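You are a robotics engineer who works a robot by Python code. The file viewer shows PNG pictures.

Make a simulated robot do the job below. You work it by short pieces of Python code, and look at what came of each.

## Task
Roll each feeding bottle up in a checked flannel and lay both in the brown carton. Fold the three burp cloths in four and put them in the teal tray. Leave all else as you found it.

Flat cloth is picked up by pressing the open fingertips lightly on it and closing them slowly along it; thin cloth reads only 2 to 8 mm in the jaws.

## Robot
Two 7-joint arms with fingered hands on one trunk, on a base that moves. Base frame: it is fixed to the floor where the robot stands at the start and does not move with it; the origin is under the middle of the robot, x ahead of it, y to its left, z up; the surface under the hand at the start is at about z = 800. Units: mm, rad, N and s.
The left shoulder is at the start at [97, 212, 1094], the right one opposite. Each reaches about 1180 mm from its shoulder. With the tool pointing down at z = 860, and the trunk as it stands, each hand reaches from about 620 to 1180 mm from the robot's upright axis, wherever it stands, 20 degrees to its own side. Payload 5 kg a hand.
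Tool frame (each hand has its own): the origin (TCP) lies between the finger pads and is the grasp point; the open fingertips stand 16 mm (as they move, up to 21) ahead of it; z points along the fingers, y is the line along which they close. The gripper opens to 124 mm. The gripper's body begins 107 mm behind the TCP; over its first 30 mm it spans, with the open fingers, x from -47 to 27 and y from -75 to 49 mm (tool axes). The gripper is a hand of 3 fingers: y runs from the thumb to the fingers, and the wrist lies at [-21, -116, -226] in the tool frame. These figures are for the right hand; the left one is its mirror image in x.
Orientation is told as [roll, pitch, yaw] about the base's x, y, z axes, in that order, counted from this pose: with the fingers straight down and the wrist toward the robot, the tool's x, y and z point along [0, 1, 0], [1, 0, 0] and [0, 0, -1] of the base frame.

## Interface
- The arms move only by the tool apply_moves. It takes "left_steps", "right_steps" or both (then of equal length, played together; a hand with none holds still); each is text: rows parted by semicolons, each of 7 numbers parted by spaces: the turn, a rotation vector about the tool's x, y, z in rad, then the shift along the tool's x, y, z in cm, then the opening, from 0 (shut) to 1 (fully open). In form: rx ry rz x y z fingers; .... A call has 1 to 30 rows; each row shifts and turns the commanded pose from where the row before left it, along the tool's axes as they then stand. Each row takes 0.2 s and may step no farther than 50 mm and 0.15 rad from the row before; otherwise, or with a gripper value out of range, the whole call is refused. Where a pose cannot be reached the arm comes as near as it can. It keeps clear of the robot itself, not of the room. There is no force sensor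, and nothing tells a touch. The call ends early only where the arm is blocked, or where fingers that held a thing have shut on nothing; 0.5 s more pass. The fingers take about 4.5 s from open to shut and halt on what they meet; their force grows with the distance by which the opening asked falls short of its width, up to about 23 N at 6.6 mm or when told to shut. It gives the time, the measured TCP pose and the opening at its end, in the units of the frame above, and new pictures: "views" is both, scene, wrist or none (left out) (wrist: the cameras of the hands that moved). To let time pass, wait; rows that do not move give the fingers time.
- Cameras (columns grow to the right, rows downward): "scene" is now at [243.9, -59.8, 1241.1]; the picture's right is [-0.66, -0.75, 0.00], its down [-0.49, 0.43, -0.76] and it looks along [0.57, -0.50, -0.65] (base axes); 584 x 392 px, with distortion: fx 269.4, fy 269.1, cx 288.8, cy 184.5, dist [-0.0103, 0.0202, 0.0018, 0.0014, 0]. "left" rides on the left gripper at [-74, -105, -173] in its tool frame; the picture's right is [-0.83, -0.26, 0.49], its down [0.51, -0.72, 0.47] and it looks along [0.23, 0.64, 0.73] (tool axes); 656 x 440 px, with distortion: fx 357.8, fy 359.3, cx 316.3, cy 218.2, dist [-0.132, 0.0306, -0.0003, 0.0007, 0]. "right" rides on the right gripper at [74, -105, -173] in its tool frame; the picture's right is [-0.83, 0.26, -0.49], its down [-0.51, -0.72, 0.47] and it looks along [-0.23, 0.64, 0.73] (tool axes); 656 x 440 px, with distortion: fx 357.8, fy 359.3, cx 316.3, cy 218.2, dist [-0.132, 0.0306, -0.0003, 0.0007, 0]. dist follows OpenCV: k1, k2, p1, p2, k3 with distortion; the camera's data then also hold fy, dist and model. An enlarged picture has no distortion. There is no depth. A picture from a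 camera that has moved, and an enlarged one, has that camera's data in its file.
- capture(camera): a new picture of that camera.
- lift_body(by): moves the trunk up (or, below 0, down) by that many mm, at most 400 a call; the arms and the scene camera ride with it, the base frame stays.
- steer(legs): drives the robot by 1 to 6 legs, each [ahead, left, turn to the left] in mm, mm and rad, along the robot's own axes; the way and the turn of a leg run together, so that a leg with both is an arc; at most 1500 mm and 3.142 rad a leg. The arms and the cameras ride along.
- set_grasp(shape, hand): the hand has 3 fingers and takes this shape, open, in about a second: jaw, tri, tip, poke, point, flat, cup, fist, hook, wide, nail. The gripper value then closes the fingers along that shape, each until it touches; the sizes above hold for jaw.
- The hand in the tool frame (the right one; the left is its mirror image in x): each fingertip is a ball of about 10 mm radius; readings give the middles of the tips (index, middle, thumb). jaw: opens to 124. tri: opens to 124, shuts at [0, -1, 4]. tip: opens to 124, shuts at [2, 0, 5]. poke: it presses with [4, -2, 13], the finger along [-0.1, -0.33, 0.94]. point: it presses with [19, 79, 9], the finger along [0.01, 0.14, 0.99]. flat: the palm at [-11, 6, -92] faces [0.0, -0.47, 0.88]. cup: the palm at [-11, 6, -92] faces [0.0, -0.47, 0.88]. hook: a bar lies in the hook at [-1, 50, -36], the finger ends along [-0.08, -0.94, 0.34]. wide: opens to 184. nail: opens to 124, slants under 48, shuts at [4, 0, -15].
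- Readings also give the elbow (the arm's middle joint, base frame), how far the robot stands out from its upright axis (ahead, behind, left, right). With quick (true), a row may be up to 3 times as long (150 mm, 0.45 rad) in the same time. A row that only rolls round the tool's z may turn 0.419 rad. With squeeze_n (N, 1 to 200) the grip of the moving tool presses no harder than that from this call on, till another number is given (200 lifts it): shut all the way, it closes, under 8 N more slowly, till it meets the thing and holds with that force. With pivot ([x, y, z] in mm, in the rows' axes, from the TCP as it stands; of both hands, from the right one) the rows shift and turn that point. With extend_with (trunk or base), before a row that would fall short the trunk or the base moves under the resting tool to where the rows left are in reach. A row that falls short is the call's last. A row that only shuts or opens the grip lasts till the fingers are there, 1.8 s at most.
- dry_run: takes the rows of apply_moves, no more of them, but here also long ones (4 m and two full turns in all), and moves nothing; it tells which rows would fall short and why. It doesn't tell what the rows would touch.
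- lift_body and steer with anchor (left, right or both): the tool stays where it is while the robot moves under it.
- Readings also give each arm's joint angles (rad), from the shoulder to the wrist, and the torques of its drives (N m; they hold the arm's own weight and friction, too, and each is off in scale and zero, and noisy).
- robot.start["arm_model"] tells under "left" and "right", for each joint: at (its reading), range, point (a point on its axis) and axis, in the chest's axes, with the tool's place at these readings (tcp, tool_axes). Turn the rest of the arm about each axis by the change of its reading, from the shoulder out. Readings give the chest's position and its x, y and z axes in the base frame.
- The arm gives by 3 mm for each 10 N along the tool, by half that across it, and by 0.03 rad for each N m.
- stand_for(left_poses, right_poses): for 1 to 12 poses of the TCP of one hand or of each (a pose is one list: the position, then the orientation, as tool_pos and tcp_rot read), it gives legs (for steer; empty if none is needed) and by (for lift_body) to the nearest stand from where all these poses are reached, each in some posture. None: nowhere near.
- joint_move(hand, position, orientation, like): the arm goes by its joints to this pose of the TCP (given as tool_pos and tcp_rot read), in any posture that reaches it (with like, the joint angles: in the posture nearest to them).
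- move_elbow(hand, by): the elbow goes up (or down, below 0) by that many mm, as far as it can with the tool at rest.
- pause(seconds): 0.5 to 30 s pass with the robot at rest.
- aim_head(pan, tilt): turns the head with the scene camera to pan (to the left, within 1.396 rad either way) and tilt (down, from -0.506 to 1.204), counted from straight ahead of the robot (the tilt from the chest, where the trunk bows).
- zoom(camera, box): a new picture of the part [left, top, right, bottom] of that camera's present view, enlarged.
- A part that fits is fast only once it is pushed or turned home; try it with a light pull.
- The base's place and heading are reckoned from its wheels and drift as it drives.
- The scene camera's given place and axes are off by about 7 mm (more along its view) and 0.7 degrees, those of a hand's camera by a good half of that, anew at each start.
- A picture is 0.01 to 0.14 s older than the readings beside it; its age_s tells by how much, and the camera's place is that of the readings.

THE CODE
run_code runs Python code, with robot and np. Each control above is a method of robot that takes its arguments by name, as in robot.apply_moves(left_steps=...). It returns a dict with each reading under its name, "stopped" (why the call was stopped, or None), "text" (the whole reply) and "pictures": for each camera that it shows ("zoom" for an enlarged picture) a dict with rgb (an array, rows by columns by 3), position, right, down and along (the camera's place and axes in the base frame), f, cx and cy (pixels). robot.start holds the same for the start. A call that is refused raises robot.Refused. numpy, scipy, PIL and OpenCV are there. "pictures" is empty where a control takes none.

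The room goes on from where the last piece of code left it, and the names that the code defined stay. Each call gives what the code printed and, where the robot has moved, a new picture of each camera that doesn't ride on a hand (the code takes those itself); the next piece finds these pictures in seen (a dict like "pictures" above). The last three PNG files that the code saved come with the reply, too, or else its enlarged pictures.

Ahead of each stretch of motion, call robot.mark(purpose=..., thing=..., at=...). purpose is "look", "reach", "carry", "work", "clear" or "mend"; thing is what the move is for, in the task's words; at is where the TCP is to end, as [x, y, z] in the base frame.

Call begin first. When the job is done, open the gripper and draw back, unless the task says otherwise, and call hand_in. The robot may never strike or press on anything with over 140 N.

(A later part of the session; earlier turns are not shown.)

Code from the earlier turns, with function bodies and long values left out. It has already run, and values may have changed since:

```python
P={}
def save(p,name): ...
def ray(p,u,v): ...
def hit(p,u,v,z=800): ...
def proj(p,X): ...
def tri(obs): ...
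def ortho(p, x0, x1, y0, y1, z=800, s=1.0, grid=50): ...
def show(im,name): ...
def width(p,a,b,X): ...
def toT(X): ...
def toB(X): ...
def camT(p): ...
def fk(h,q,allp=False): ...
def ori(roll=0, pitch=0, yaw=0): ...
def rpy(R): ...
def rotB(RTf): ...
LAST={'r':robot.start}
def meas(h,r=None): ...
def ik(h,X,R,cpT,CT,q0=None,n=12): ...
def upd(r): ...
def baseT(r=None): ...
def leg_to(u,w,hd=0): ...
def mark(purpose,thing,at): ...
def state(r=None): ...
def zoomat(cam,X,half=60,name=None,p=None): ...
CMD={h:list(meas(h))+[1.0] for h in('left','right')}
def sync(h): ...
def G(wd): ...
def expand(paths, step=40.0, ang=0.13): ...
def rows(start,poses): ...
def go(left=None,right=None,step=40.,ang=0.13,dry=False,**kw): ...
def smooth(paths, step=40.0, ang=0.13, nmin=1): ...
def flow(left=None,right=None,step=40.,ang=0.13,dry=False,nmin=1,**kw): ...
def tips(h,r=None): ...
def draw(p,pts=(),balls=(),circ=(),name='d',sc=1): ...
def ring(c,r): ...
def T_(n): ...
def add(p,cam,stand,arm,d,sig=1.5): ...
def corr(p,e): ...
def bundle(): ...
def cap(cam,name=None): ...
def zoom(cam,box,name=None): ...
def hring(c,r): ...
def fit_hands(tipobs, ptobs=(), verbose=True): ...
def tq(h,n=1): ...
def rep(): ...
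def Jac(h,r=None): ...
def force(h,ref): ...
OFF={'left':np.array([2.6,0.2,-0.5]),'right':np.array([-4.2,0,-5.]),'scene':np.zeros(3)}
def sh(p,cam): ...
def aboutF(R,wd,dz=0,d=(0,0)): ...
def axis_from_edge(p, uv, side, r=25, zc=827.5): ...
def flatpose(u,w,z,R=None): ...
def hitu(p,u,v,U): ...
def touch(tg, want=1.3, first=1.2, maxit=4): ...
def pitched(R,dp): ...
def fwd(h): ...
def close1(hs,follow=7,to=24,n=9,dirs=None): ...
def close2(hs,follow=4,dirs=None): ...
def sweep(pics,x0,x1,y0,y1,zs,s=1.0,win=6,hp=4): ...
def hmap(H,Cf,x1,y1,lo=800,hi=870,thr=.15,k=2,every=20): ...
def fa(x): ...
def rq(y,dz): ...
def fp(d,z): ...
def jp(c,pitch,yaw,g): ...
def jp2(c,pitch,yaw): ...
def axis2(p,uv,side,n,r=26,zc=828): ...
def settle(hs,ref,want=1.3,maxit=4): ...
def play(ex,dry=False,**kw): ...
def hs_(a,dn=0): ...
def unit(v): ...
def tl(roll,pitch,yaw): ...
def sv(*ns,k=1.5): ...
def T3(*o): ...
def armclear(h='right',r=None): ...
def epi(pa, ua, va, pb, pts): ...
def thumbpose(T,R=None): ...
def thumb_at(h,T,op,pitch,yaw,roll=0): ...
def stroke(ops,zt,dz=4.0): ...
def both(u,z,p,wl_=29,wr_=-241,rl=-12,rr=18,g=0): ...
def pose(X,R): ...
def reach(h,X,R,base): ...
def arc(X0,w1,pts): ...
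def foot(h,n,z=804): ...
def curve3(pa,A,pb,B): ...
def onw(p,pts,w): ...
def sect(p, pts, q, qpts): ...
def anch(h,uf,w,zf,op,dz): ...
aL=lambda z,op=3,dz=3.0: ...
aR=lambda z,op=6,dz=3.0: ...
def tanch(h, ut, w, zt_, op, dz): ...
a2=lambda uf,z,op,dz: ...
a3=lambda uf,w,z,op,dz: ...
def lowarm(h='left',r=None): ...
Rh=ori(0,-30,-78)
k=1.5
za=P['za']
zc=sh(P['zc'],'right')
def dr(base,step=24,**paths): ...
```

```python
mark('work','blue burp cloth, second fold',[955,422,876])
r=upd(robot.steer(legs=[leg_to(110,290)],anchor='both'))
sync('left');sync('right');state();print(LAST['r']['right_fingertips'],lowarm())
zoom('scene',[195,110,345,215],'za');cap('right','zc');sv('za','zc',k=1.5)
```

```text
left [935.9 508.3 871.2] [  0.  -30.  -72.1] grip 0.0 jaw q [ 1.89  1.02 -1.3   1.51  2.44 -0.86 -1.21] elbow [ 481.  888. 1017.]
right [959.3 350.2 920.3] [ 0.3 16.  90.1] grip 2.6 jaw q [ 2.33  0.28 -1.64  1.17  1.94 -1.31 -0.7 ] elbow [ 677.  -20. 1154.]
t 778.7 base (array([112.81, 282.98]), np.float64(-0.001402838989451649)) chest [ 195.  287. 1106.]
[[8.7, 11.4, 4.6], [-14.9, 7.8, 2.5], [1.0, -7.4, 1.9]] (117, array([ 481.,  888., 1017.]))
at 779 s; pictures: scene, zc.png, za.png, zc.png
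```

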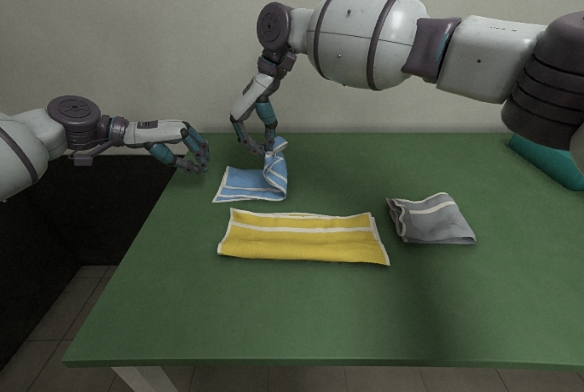

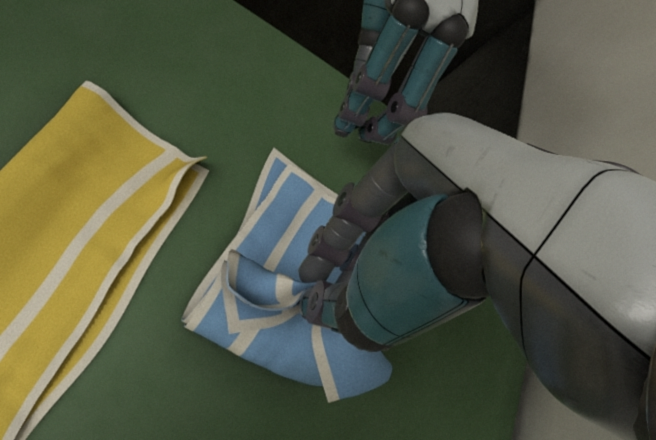

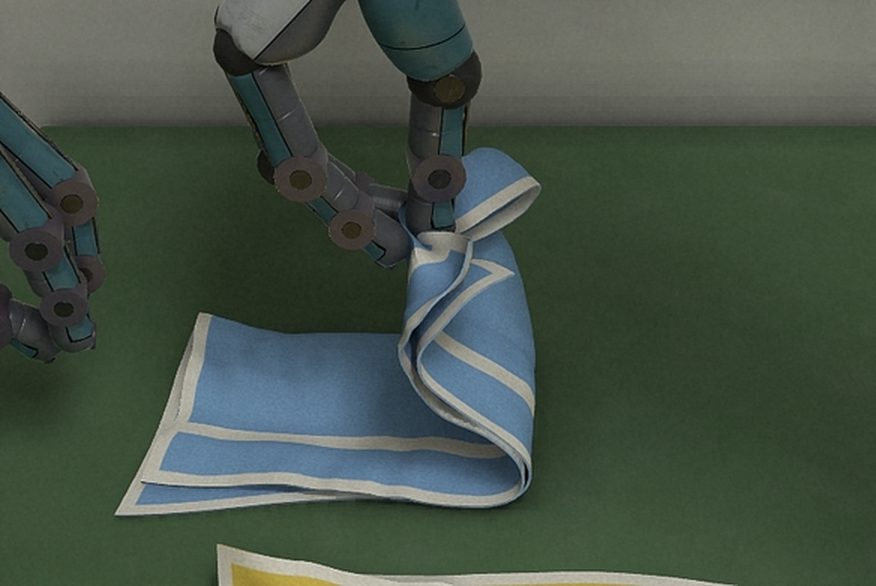

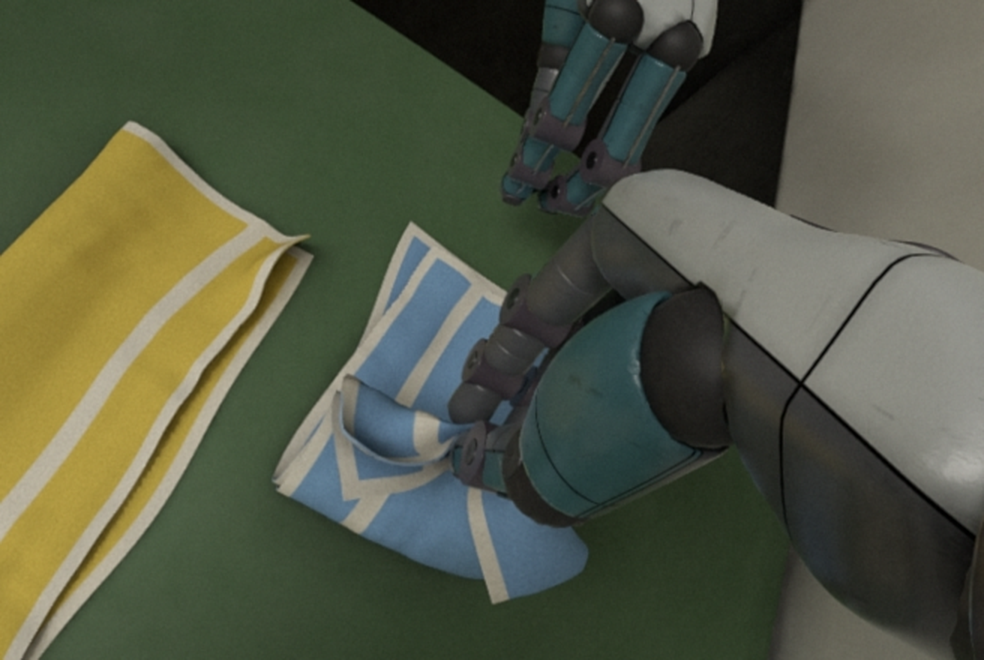

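```python
wr=[([959,395,905],ori(0,38,90),0),([959,424,874],ori(0,58,90),0)]
wl=[([865,525,885],ori(0,-28,-72),0),([785,500,885],ori(0,-28,-75),0)]
flow(left=wl,right=wr,step=22)
state();print(LAST['r']['right_fingertips'],lowarm())
zoom('scene',[170,110,320,215],'za');cap('right','zc');cap('left','zb');sv('za','zb','zc',k=1.5)
```

```text
left at [784.4 499.  884.9] [  0.1 -27.9 -75.1] err [-0.6 -1.  -0.1] grip 0.0
right at [958.9 423.1 874. ] [ 0.4 57.9 90.3] err [-0.1 -0.9  0. ] grip 2.6
left [784.4 499.  884.9] [  0.1 -27.9 -75.1] grip 0.0 jaw q [ 1.85  1.27 -1.31  1.93  2.39 -0.76 -1.09] elbow [ 379.  945. 1044.]
right [958.9 423.1 874. ] [ 0.4 57.9 90.3] grip 2.6 jaw q [ 2.25 -0.3  -1.77  0.54  1.54 -1.77 -0.76] elbow [ 656.  251. 1113.]
t 781.6 base (array([112.91, 283.01]), np.float64(-0.001402838989451649)) chest [ 194.  287. 1106.]
[[8.7, 11.4, 4.6], [-14.9, 7.8, 2.5], [1.0, -7.4, 1.9]] (139, array([ 379.,  945., 1044.]))
at 782 s; pictures: scene, za.png, zb.png, zc.png
```

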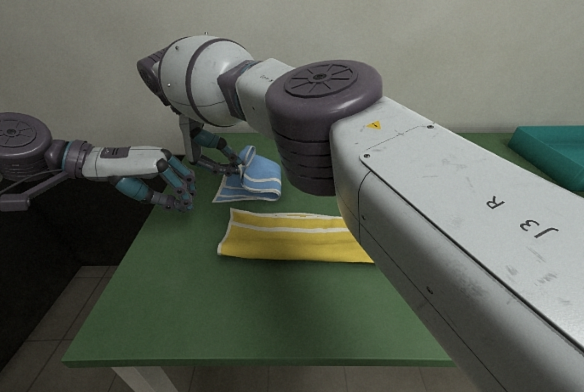

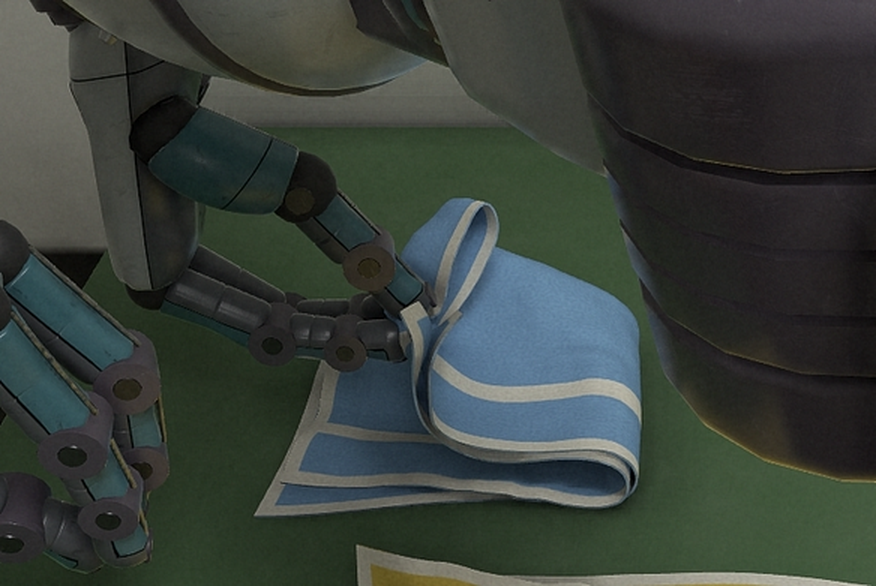

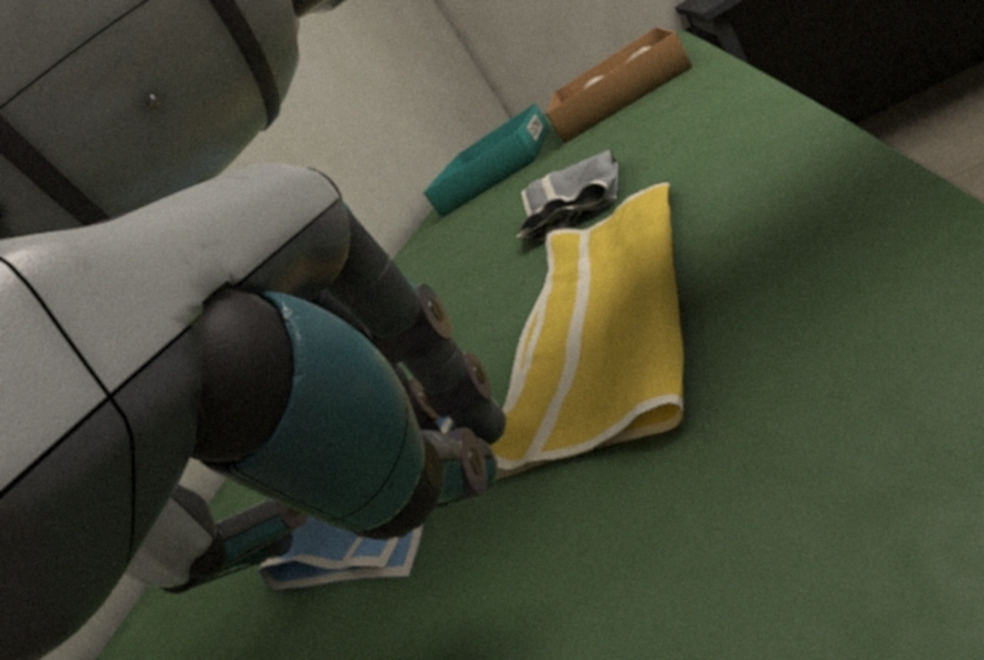

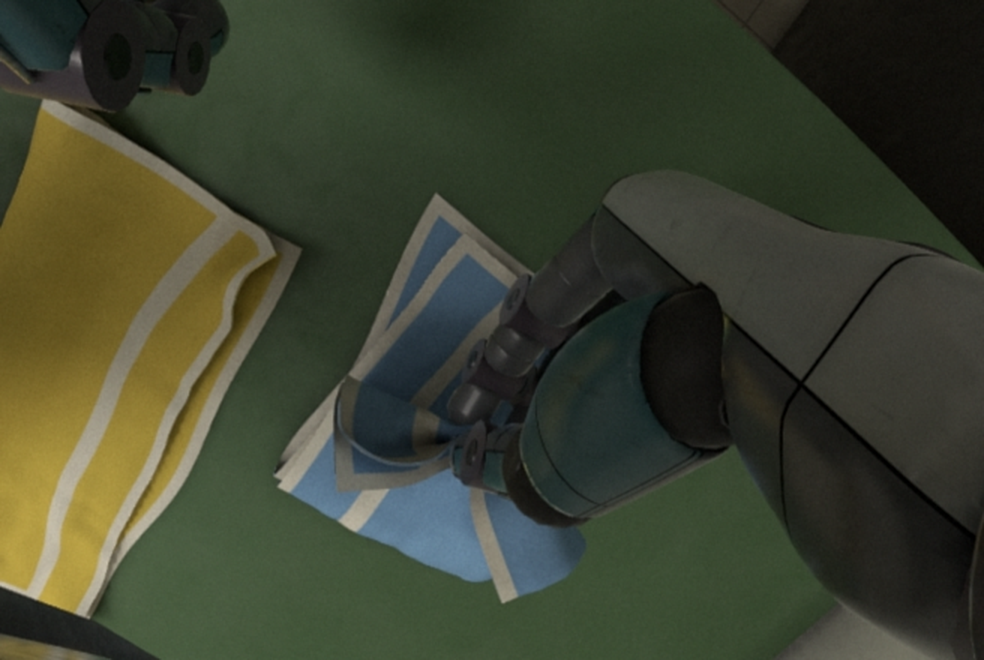

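```python
k=1.5;za=P['za'];zc=sh(P['zc'],'right')
print('NL',T3((za,254,516),(zc,437,194)),'spine near',T3((za,636,480),(zc,277,482)),'stripe at spine',T3((za,638,415),(zc,348,528)))
print('wing far',T3((za,492,208),(zc,505,602)),'wing near low',T3((za,460,312),(zc,340,490)),'FL',hit(za,326/k,362/k,812))
print(tips('right')+OFF['right'])
```

```text
NL (array([890.6 , 483.19, 802.24]), [0.1, 0.1]) spine near (array([897.54, 312.79, 817.66]), [0.4, 0.4]) stripe at spine (array([941.85, 311.96, 822.  ]), [2.1, 2.1])
wing far (array([990.37, 379.85, 901.9 ]), [0.2, 0.2]) wing near low (array([913.51, 386.74, 894.39]), [1.1, 1.1]) FL [996.06 469.79 812.  ]
[[945.99 425.3  856.93]
 [969.61 425.16 861.01]
 [953.75 417.6  874.27]]
at 782 s; pictures: none, as the robot has not moved
```

```python
go(right=[([958,438,870],ori(0,60,90),0,2),([958,442,873],None,G(34),5)],squeeze_n=14)
zoom('scene',[170,110,320,215],'za');cap('right','zc');sv('za','zc',k=1.5)
```

```text
right at [957.4 441.  873.6] [-0.3 60.  89.5] err [-0.6 -1.   0.6] grip 32.8
at 783 s; pictures: scene, zc.png, za.png, zc.png
```

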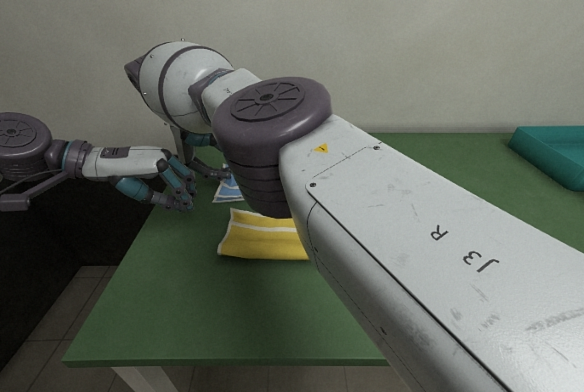

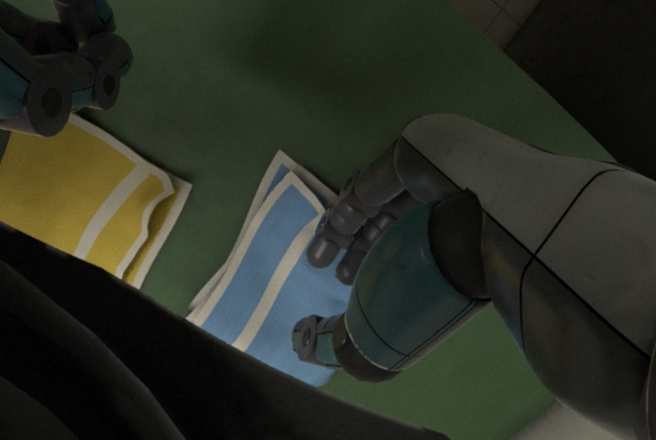

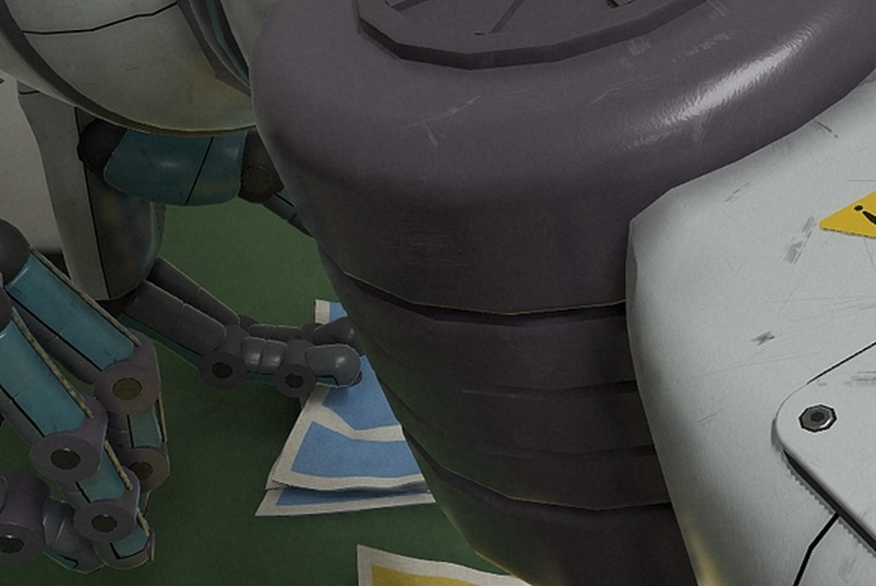

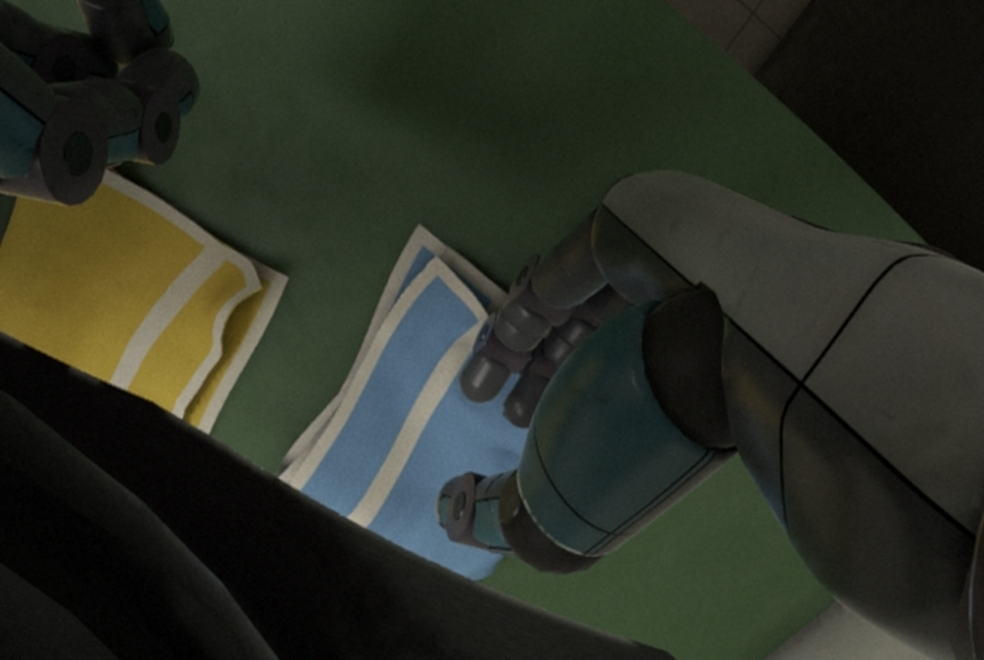

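```python
mark('reach','yellow burp cloth, right edge',[766,128,852])
wr=[([957,443,900],ori(0,52,90),G(38)),([900,330,925],ori(0,25,90),G(44)),([800,170,900],ori(0,4,90),G(46)),([768,126,854],ori(0,-1.6,90),G(46))]
wl=[([785,500,885],ori(0,-28,-75),0),([783,480,885],ori(0,-28,-76),0),([778,380,880],ori(0,-29,-77),0),([776,318,862],Rh,0)]
flow(left=wl,right=wr,step=36,ang=.14)
state();print(lowarm(),lowarm('right'))
zoom('right',[100,100,560,440],'zc');zoom('scene',[195,140,415,290],'za');zoom('left',[230,100,656,430],'zb');sv('za','zb','zc',k=1.6)
```

```text
left at [775.8 315.8 862.6] [  0.  -29.7 -78. ] err [-0.2 -2.2  0.6] grip 0.0
right at [767.2 124.8 854.9] [-0.4 -1.8 90.1] err [-0.8 -1.2  0.9] grip 46.1
left [775.8 315.8 862.6] [  0.  -29.7 -78. ] grip 0.0 jaw q [ 1.94  1.   -1.46  2.02  2.12 -0.5  -0.8 ] elbow [ 489.  883. 1024.]
right [767.2 124.8 854.9] [-0.4 -1.8 90.1] grip 46.1 jaw q [ 1.87  1.01 -1.2   1.94  1.88 -1.19 -0.74] elbow [ 483. -314. 1017.]
t 786.4 base (array([112.94, 282.91]), np.float64(0.0005971610105483527)) chest [ 194.  286. 1105.]
(112, array([ 489.,  883., 1024.])) (145, array([ 483., -314., 1017.]))
at 786 s; pictures: scene, za.png, zb.png, zc.png
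```

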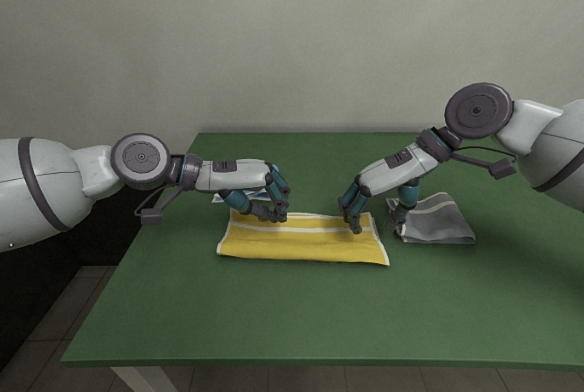

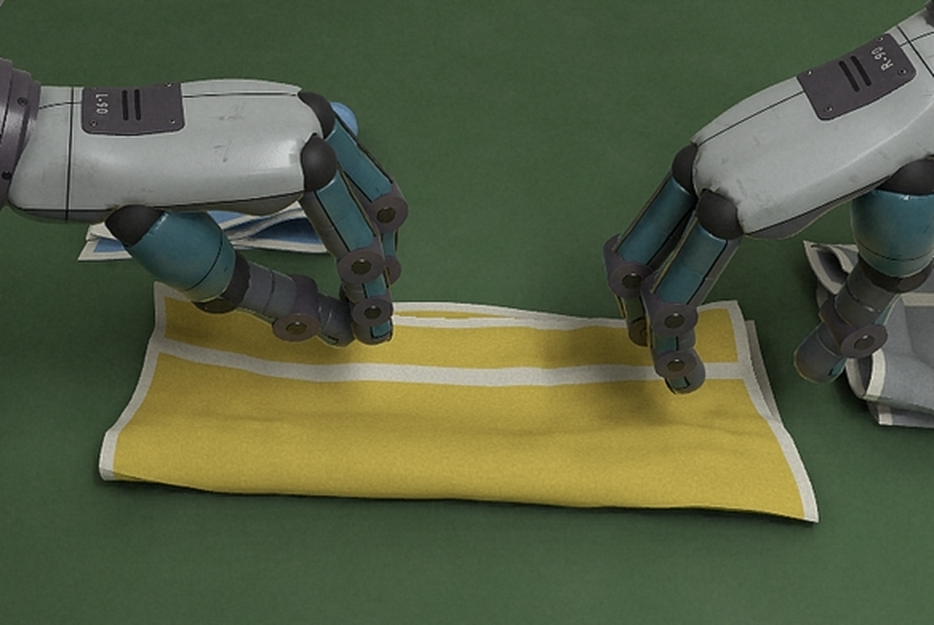

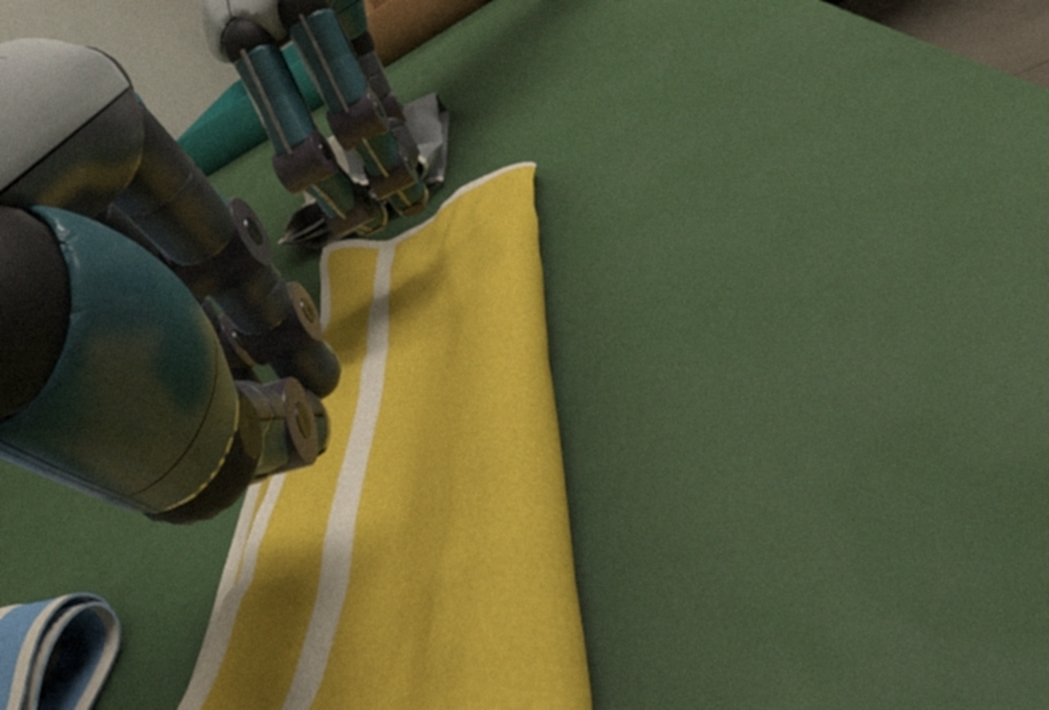

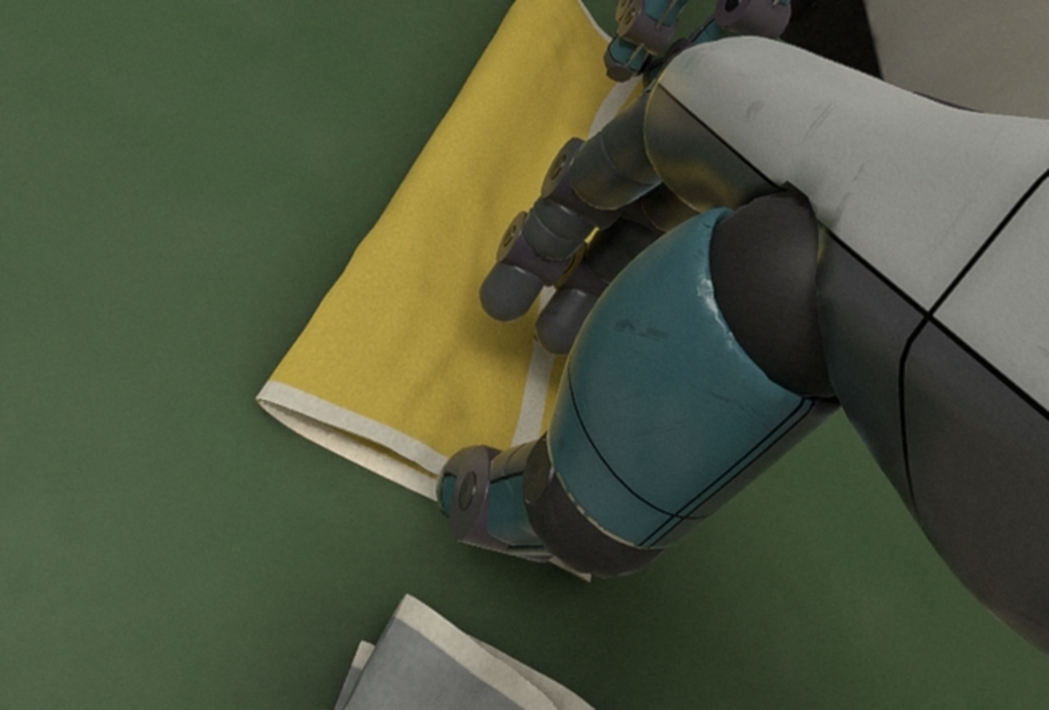

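```python
k=1.6;za=P['za'];zc=sh(P['zc'],'right');zb=sh(P['zb'],'left')
print('tube R',T3((za,818,521),(zc,256,399)),'far R low',T3((za,754,321),(zc,591,580)))
print('low edge',hit(zc,340/k,452/k,804).round(),hit(zc,435/k,497/k,804).round(),'top edge',[hit(zc,435/k,476/k,z).round() for z in (808,814)],[hit(za,765/k,405/k,z).round() for z in (808,814)])
print('left: tube',hit(za,100/k,470/k,815).round(),'far',hit(za,156/k,283/k,820).round(),'mid',hit(za,135/k,395/k,808).round())
print('grey',[hit(zc,408/k,596/k,z).round() for z in (820,835,850)],[hit(za,874/k,398/k,z).round() for z in (820,835,850)])
print(tips('right')+OFF['right'],tips('left')+OFF['left'])
```

```text
tube R (array([701.17, 100.71, 807.73]), [0.5, 0.5]) far R low (array([833.7 ,  96.71, 806.41]), [0.2, 0.2])
low edge [733.  99. 804.] [769.  99. 804.] top edge [array([765., 104., 808.]), array([763., 101., 814.])] [array([771., 107., 808.]), array([766., 110., 814.])]
left: tube [725. 433. 815.] far [850. 428. 820.] mid [778. 428. 808.]
grey [array([764.,  64., 820.]), array([758.,  60., 835.]), array([752.,  56., 850.])] [array([765.,  57., 820.]), array([752.,  65., 835.]), array([738.,  74., 850.])]
[[753.48 157.16 845.57]
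 [778.98 156.79 846.23]
 [763.18  92.14 845.75]] [[771.32 306.34 860.29]
 [795.41 313.27 859.97]
 [777.72 321.44 856.2 ]]
at 786 s; pictures: none, as the robot has not moved
```

```python
mark('work','yellow burp cloth, right edge',[770,127,822])
ref=LAST['r'];RR=ori(0,-1.6,90)
go(right=[([770,127.5,833],RR,G(46),2)],left=[([777,308,835],Rh,0,2)])
print(touch({'right':([770,127.5],822.5,RR),'left':([777,308],818.0,Rh)},want=1.3))
print(LAST['r']['right_fingertips'],tips('right'),tips('left'),lowarm(),lowarm('right'))
zoom('right',[150,200,450,420],'zc');zoom('scene',[325,195,425,275],'za');sv('za','zc',k=1.6)
```

```text
left at [776.9 306.7 835.1] [  0.  -29.8 -78. ] err [-0.1 -1.3  0.1] grip 0.0
right at [769.9 126.7 833.1] [-0.2 -1.6 90.1] err [-0.1 -0.8  0.1] grip 46.1
left at [777.1 306.9 817.6] [  0.  -29.8 -78. ] err [ 0.1 -1.1  0.8] grip 0.0
right at [769.7 126.7 821.4] [-0.2 -1.6 90. ] err [-0.3 -0.8  0.1] grip 46.1
   right z 821.4 err 0.1 F 0.4
   left z 817.6 err 0.8 F -0.0
left at [776.8 307.1 817.4] [  0.  -29.8 -78. ] err [-0.2 -0.9  1.3] grip 0.0
right at [769.6 126.7 821.4] [-0.2 -1.6 90. ] err [-0.4 -0.8  1.9] grip 45.2
   right z 821.4 err 1.9 F 4.1
   left z 817.4 err 1.3 F 1.9
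{'right': np.float64(821.3999999999999), 'left': np.float64(817.3999999999999)}
[[9.5, 32.2, 5.3], [-16.0, 31.8, 4.8], [0.0, -33.4, 3.1]] [[760.09 159.02 816.97]
 [785.59 158.6  817.56]
 [769.57  93.38 817.37]] [[769.76 297.47 815.61]
 [792.56 305.13 815.18]
 [776.9  310.53 811.79]] (70, array([ 493.,  875., 1002.])) (125, array([ 482., -311., 1004.]))
at 791 s; pictures: scene, za.png, za.png, zc.png
```

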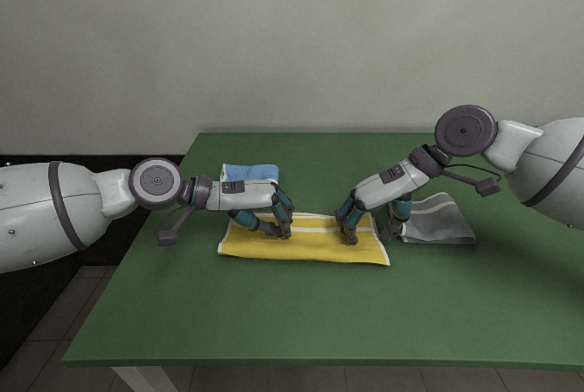

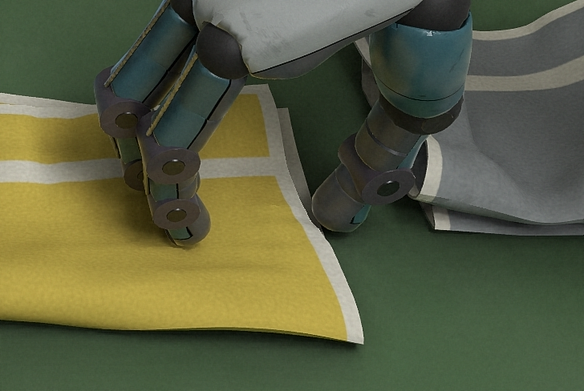

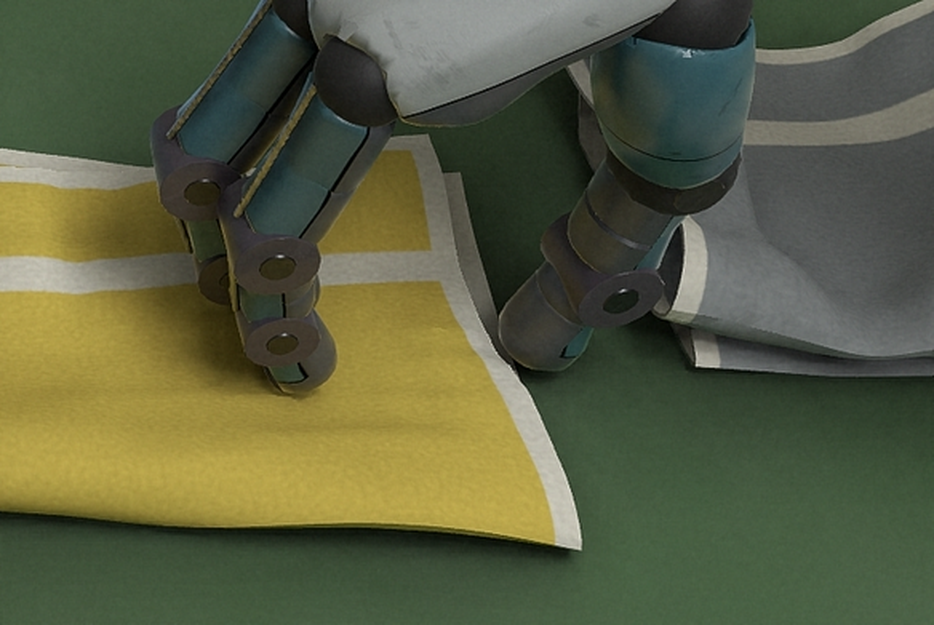

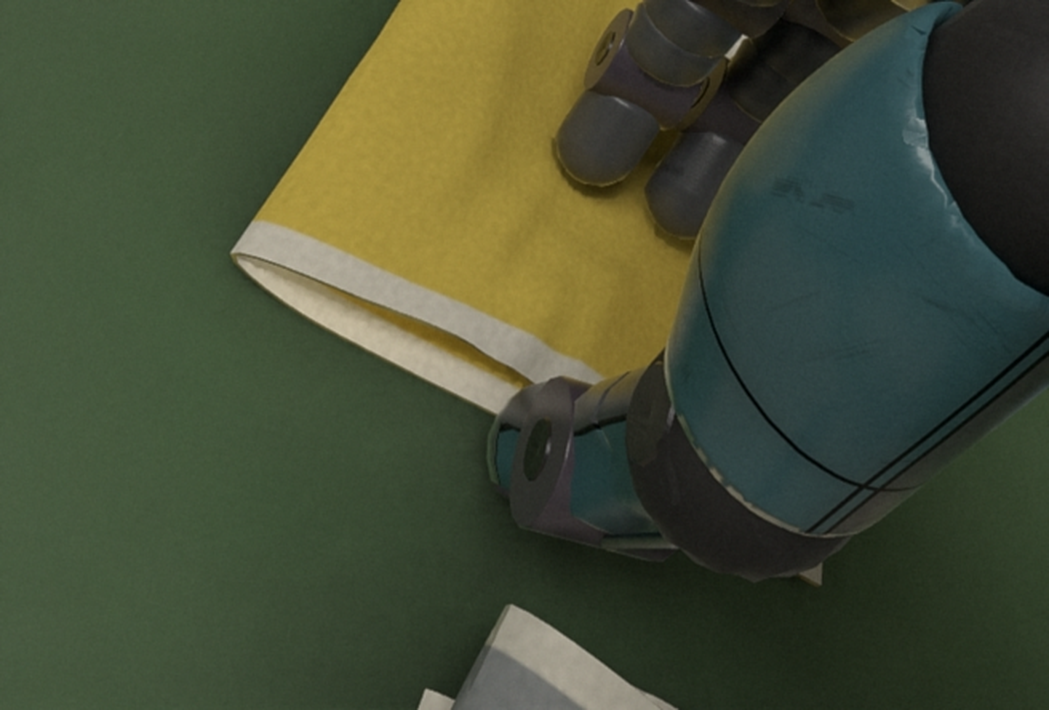

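```python
X=CMD['right'][0].copy()
go(right=[(X+[0,1,0.0],ori(0,-2.6,90),G(46),1),(X+[0,12,-0.1],ori(0,-3.4,90),G(24),9)],squeeze_n=10)
print(LAST['r']['right_fingertips'],tips('right'),force('right',ref))
zoom('right',[150,200,450,420],'zc');zoom('scene',[325,195,425,275],'za');sv('za','zc',k=1.6)
```

```text
right at [769.9 138.1 821.2] [ 0.  -3.4 90. ] err [-0.1 -1.4  1.8] grip 22.6
[[8.9, 19.5, 3.7], [-15.1, 19.3, 3.3], [-0.1, -18.5, 3.2]] [[761.01 157.75 818.66]
 [785.01 157.52 819.04]
 [770.01 119.78 816.91]] (array([ 0.3, -1.3,  1.8]), np.float64(0.9))
at 797 s; pictures: scene, za.png, za.png, zc.png
```

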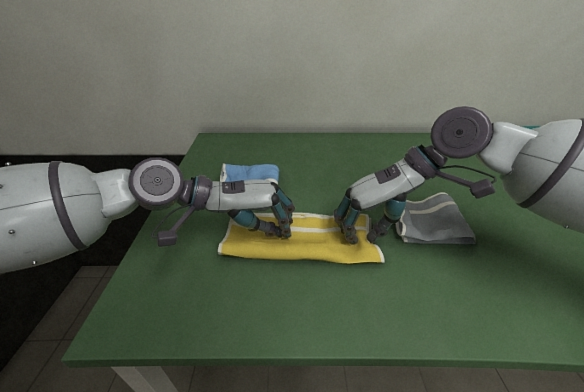

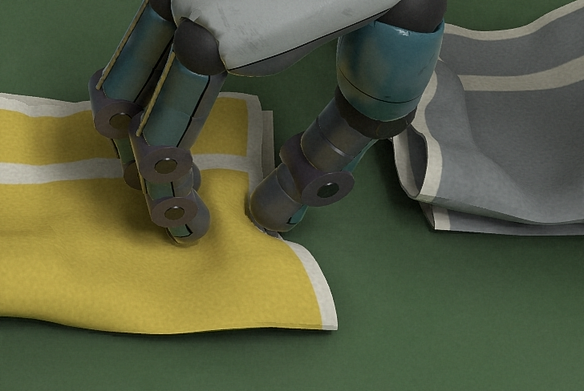

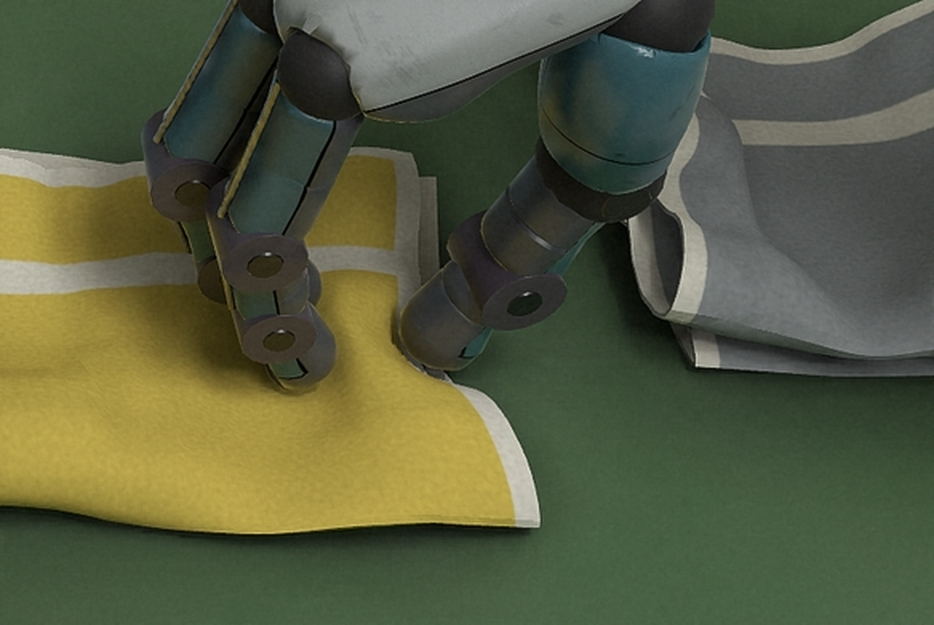

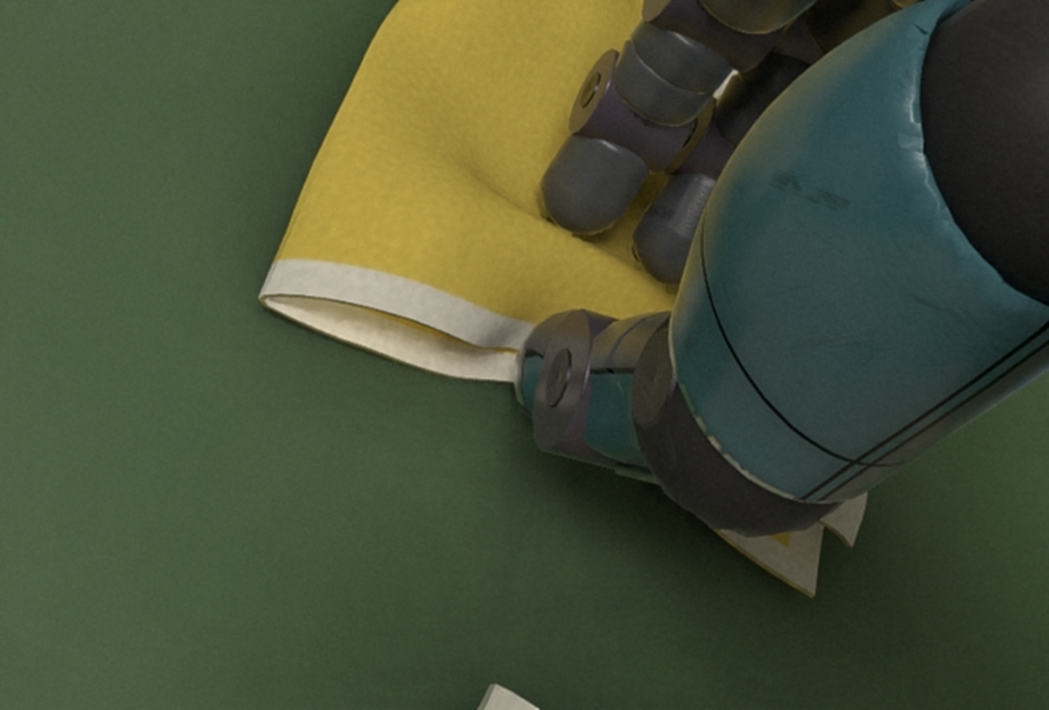

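```python
X=CMD['right'][0].copy()
go(right=[(X+[0,1,-0.3],ori(0,-1.6,90),G(22),1),(X+[0,7,-0.4],ori(0,-2.4,90),0,7),(X+[0,7,-0.6],None,0,2)],squeeze_n=10)
print(LAST['r']['right_fingertips'],tips('right'),force('right',ref))
go(right=[(X+[0,7,1.0],None,0,4)],squeeze_n=15)
print(LAST['r']['right_fingertips'])
go(right=[(X+[0,11,24],None,0,4)])
print(LAST['r']['right_fingertips'])
zoom('right',[150,180,480,440],'zc');zoom('scene',[315,185,425,275],'za');zoom('left',[330,120,530,280],'zb');sv('za','zb','zc',k=1.6)
```

```text
right at [769.4 146.  820.2] [-0.1 -2.4 90.1] err [-0.6 -0.5  1.4] grip 11.0
[[7.7, 12.5, 3.0], [-15.5, 13.3, 3.3], [0.9, -8.7, 1.7]] [[761.7  158.56 817.71]
 [784.9  159.41 817.49]
 [768.54 137.33 818.13]] (array([0.8, 1.2, 0.9]), np.float64(1.9))
right at [769.7 145.1 821.1] [-0.1 -2.4 90.1] err [-0.3 -1.4  0.7] grip 6.4
[[8.2, 12.4, 3.6], [-16.2, 10.9, 4.2], [0.9, -8.5, 1.3]]
right at [770.5 149.2 843.8] [-0.1 -2.4 90.1] err [ 0.5 -1.3  0.4] grip 6.1
[[8.2, 12.4, 3.6], [-16.7, 9.9, 4.1], [0.9, -8.5, 1.3]]
at 808 s; pictures: scene, za.png, zb.png, zc.png
```

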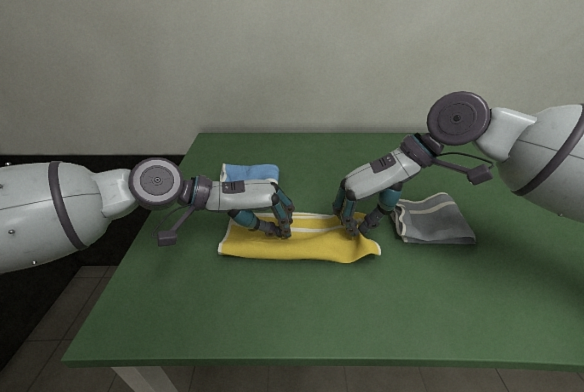

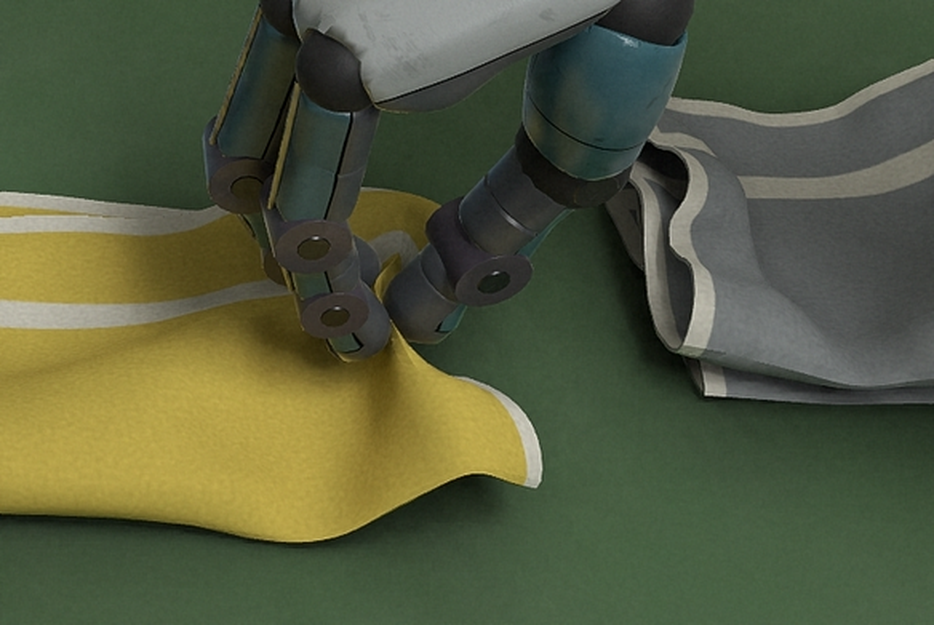

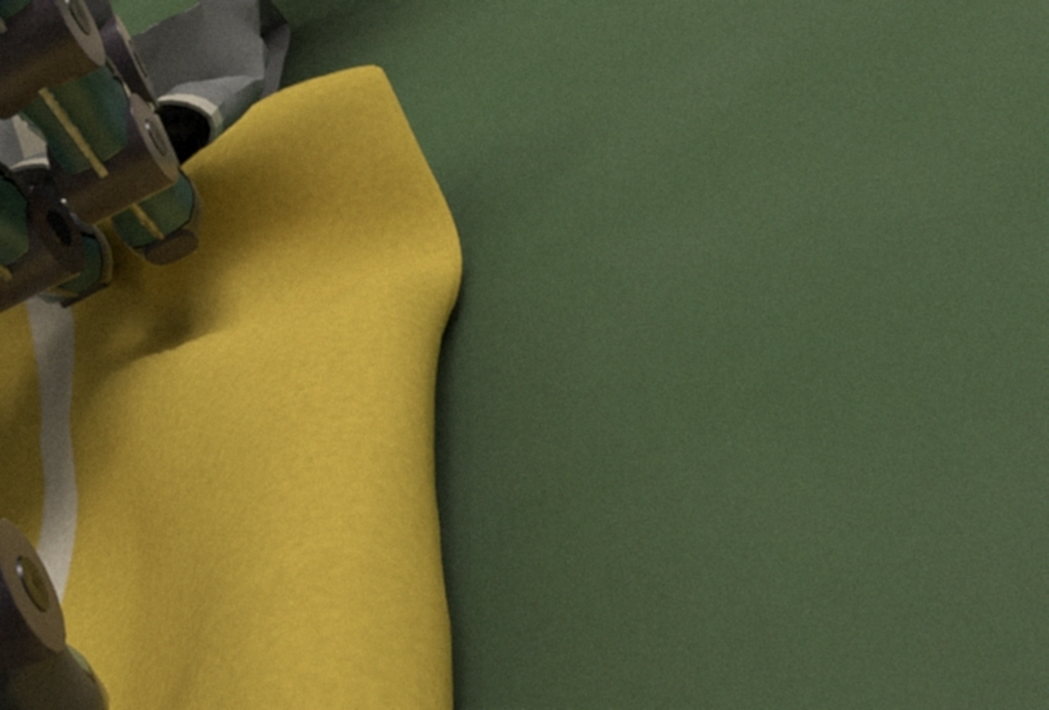

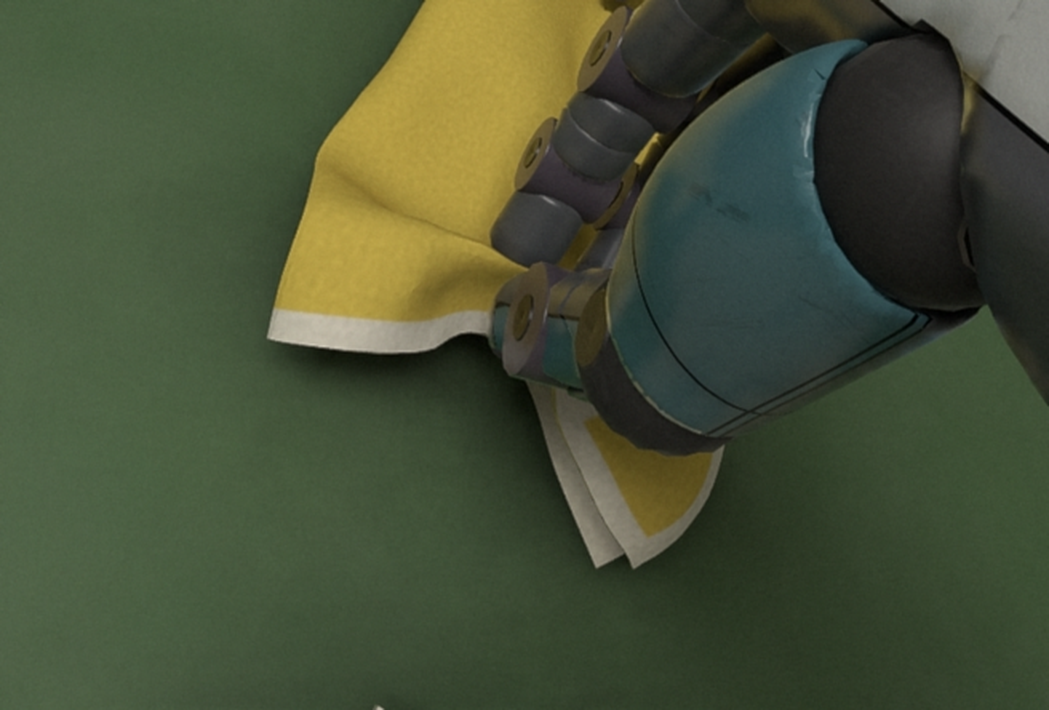

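```python
mark('work','yellow burp cloth, second fold',[788,374,874])
flow(right=[([771,172,878],ori(0,-3,90),0),([774,212,908],ori(0,0,90),0)],step=22)
print(LAST['r']['right_fingertips'])
Lx=CMD['left'][0].copy()
wl=[(Lx+[0,14,16],None,0),(Lx+[4,78,42],None,0),(Lx+[40,165,70],ori(0,-26,-78),G(10)),([900,545,905],ori(0,-14,-84),G(35)),([950,560,905],ori(0,-8,-88),G(50))]
wr=[([775,222,912],ori(0,2,90),0),([778,255,921],ori(0,8,90),0),([782,298,921],ori(0,16,90),0),([786,345,905],ori(0,38,90),0),([788,374,874],ori(0,58,90),0)]
if LAST['r']['right_grip_width']>1.5:
    flow(left=wl,right=wr,step=26)
state();print(LAST['r']['right_fingertips'],lowarm())
zoom('scene',[170,150,350,290],'za');cap('right','zc');cap('left','zb');sv('za','zb','zc',k=1.5)
```

```text
right at [774.6 210.6 907.9] [-0.1 -0.2 90.1] err [ 0.6 -1.4 -0.1] grip 4.9
[[8.2, 12.4, 3.6], [-16.0, 9.2, 3.3], [0.7, -7.2, 2.0]]
left at [949.4 558.2 905.6] [  0.1  -8.1 -87.8] err [-0.6 -1.8  0.6] grip 48.4
right at [787.9 372.3 873.5] [ 0.2 58.2 90.1] err [-0.1 -1.7 -0.5] grip 2.9
left [949.4 558.2 905.6] [  0.1  -8.1 -87.8] grip 48.4 jaw q [ 2.11  0.87 -1.4   1.27  2.21 -1.34 -1.19] elbow [ 545.  841. 1074.]
right [787.9 372.3 873.5] [ 0.2 58.2 90.1] grip 2.9 jaw q [ 2.3   0.07 -1.72  1.45  1.62 -1.81 -0.2 ] elbow [ 688.   80. 1141.]
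t 814.7 base (array([112.84, 282.88]), np.float64(-0.001402838989451649)) chest [ 194.  287. 1107.]
[[8.2, 12.4, 3.6], [-15.8, 6.6, 2.7], [0.7, -7.2, 2.0]] (195, array([ 545.,  841., 1074.]))
at 815 s; pictures: scene, za.png, zb.png, zc.png
```

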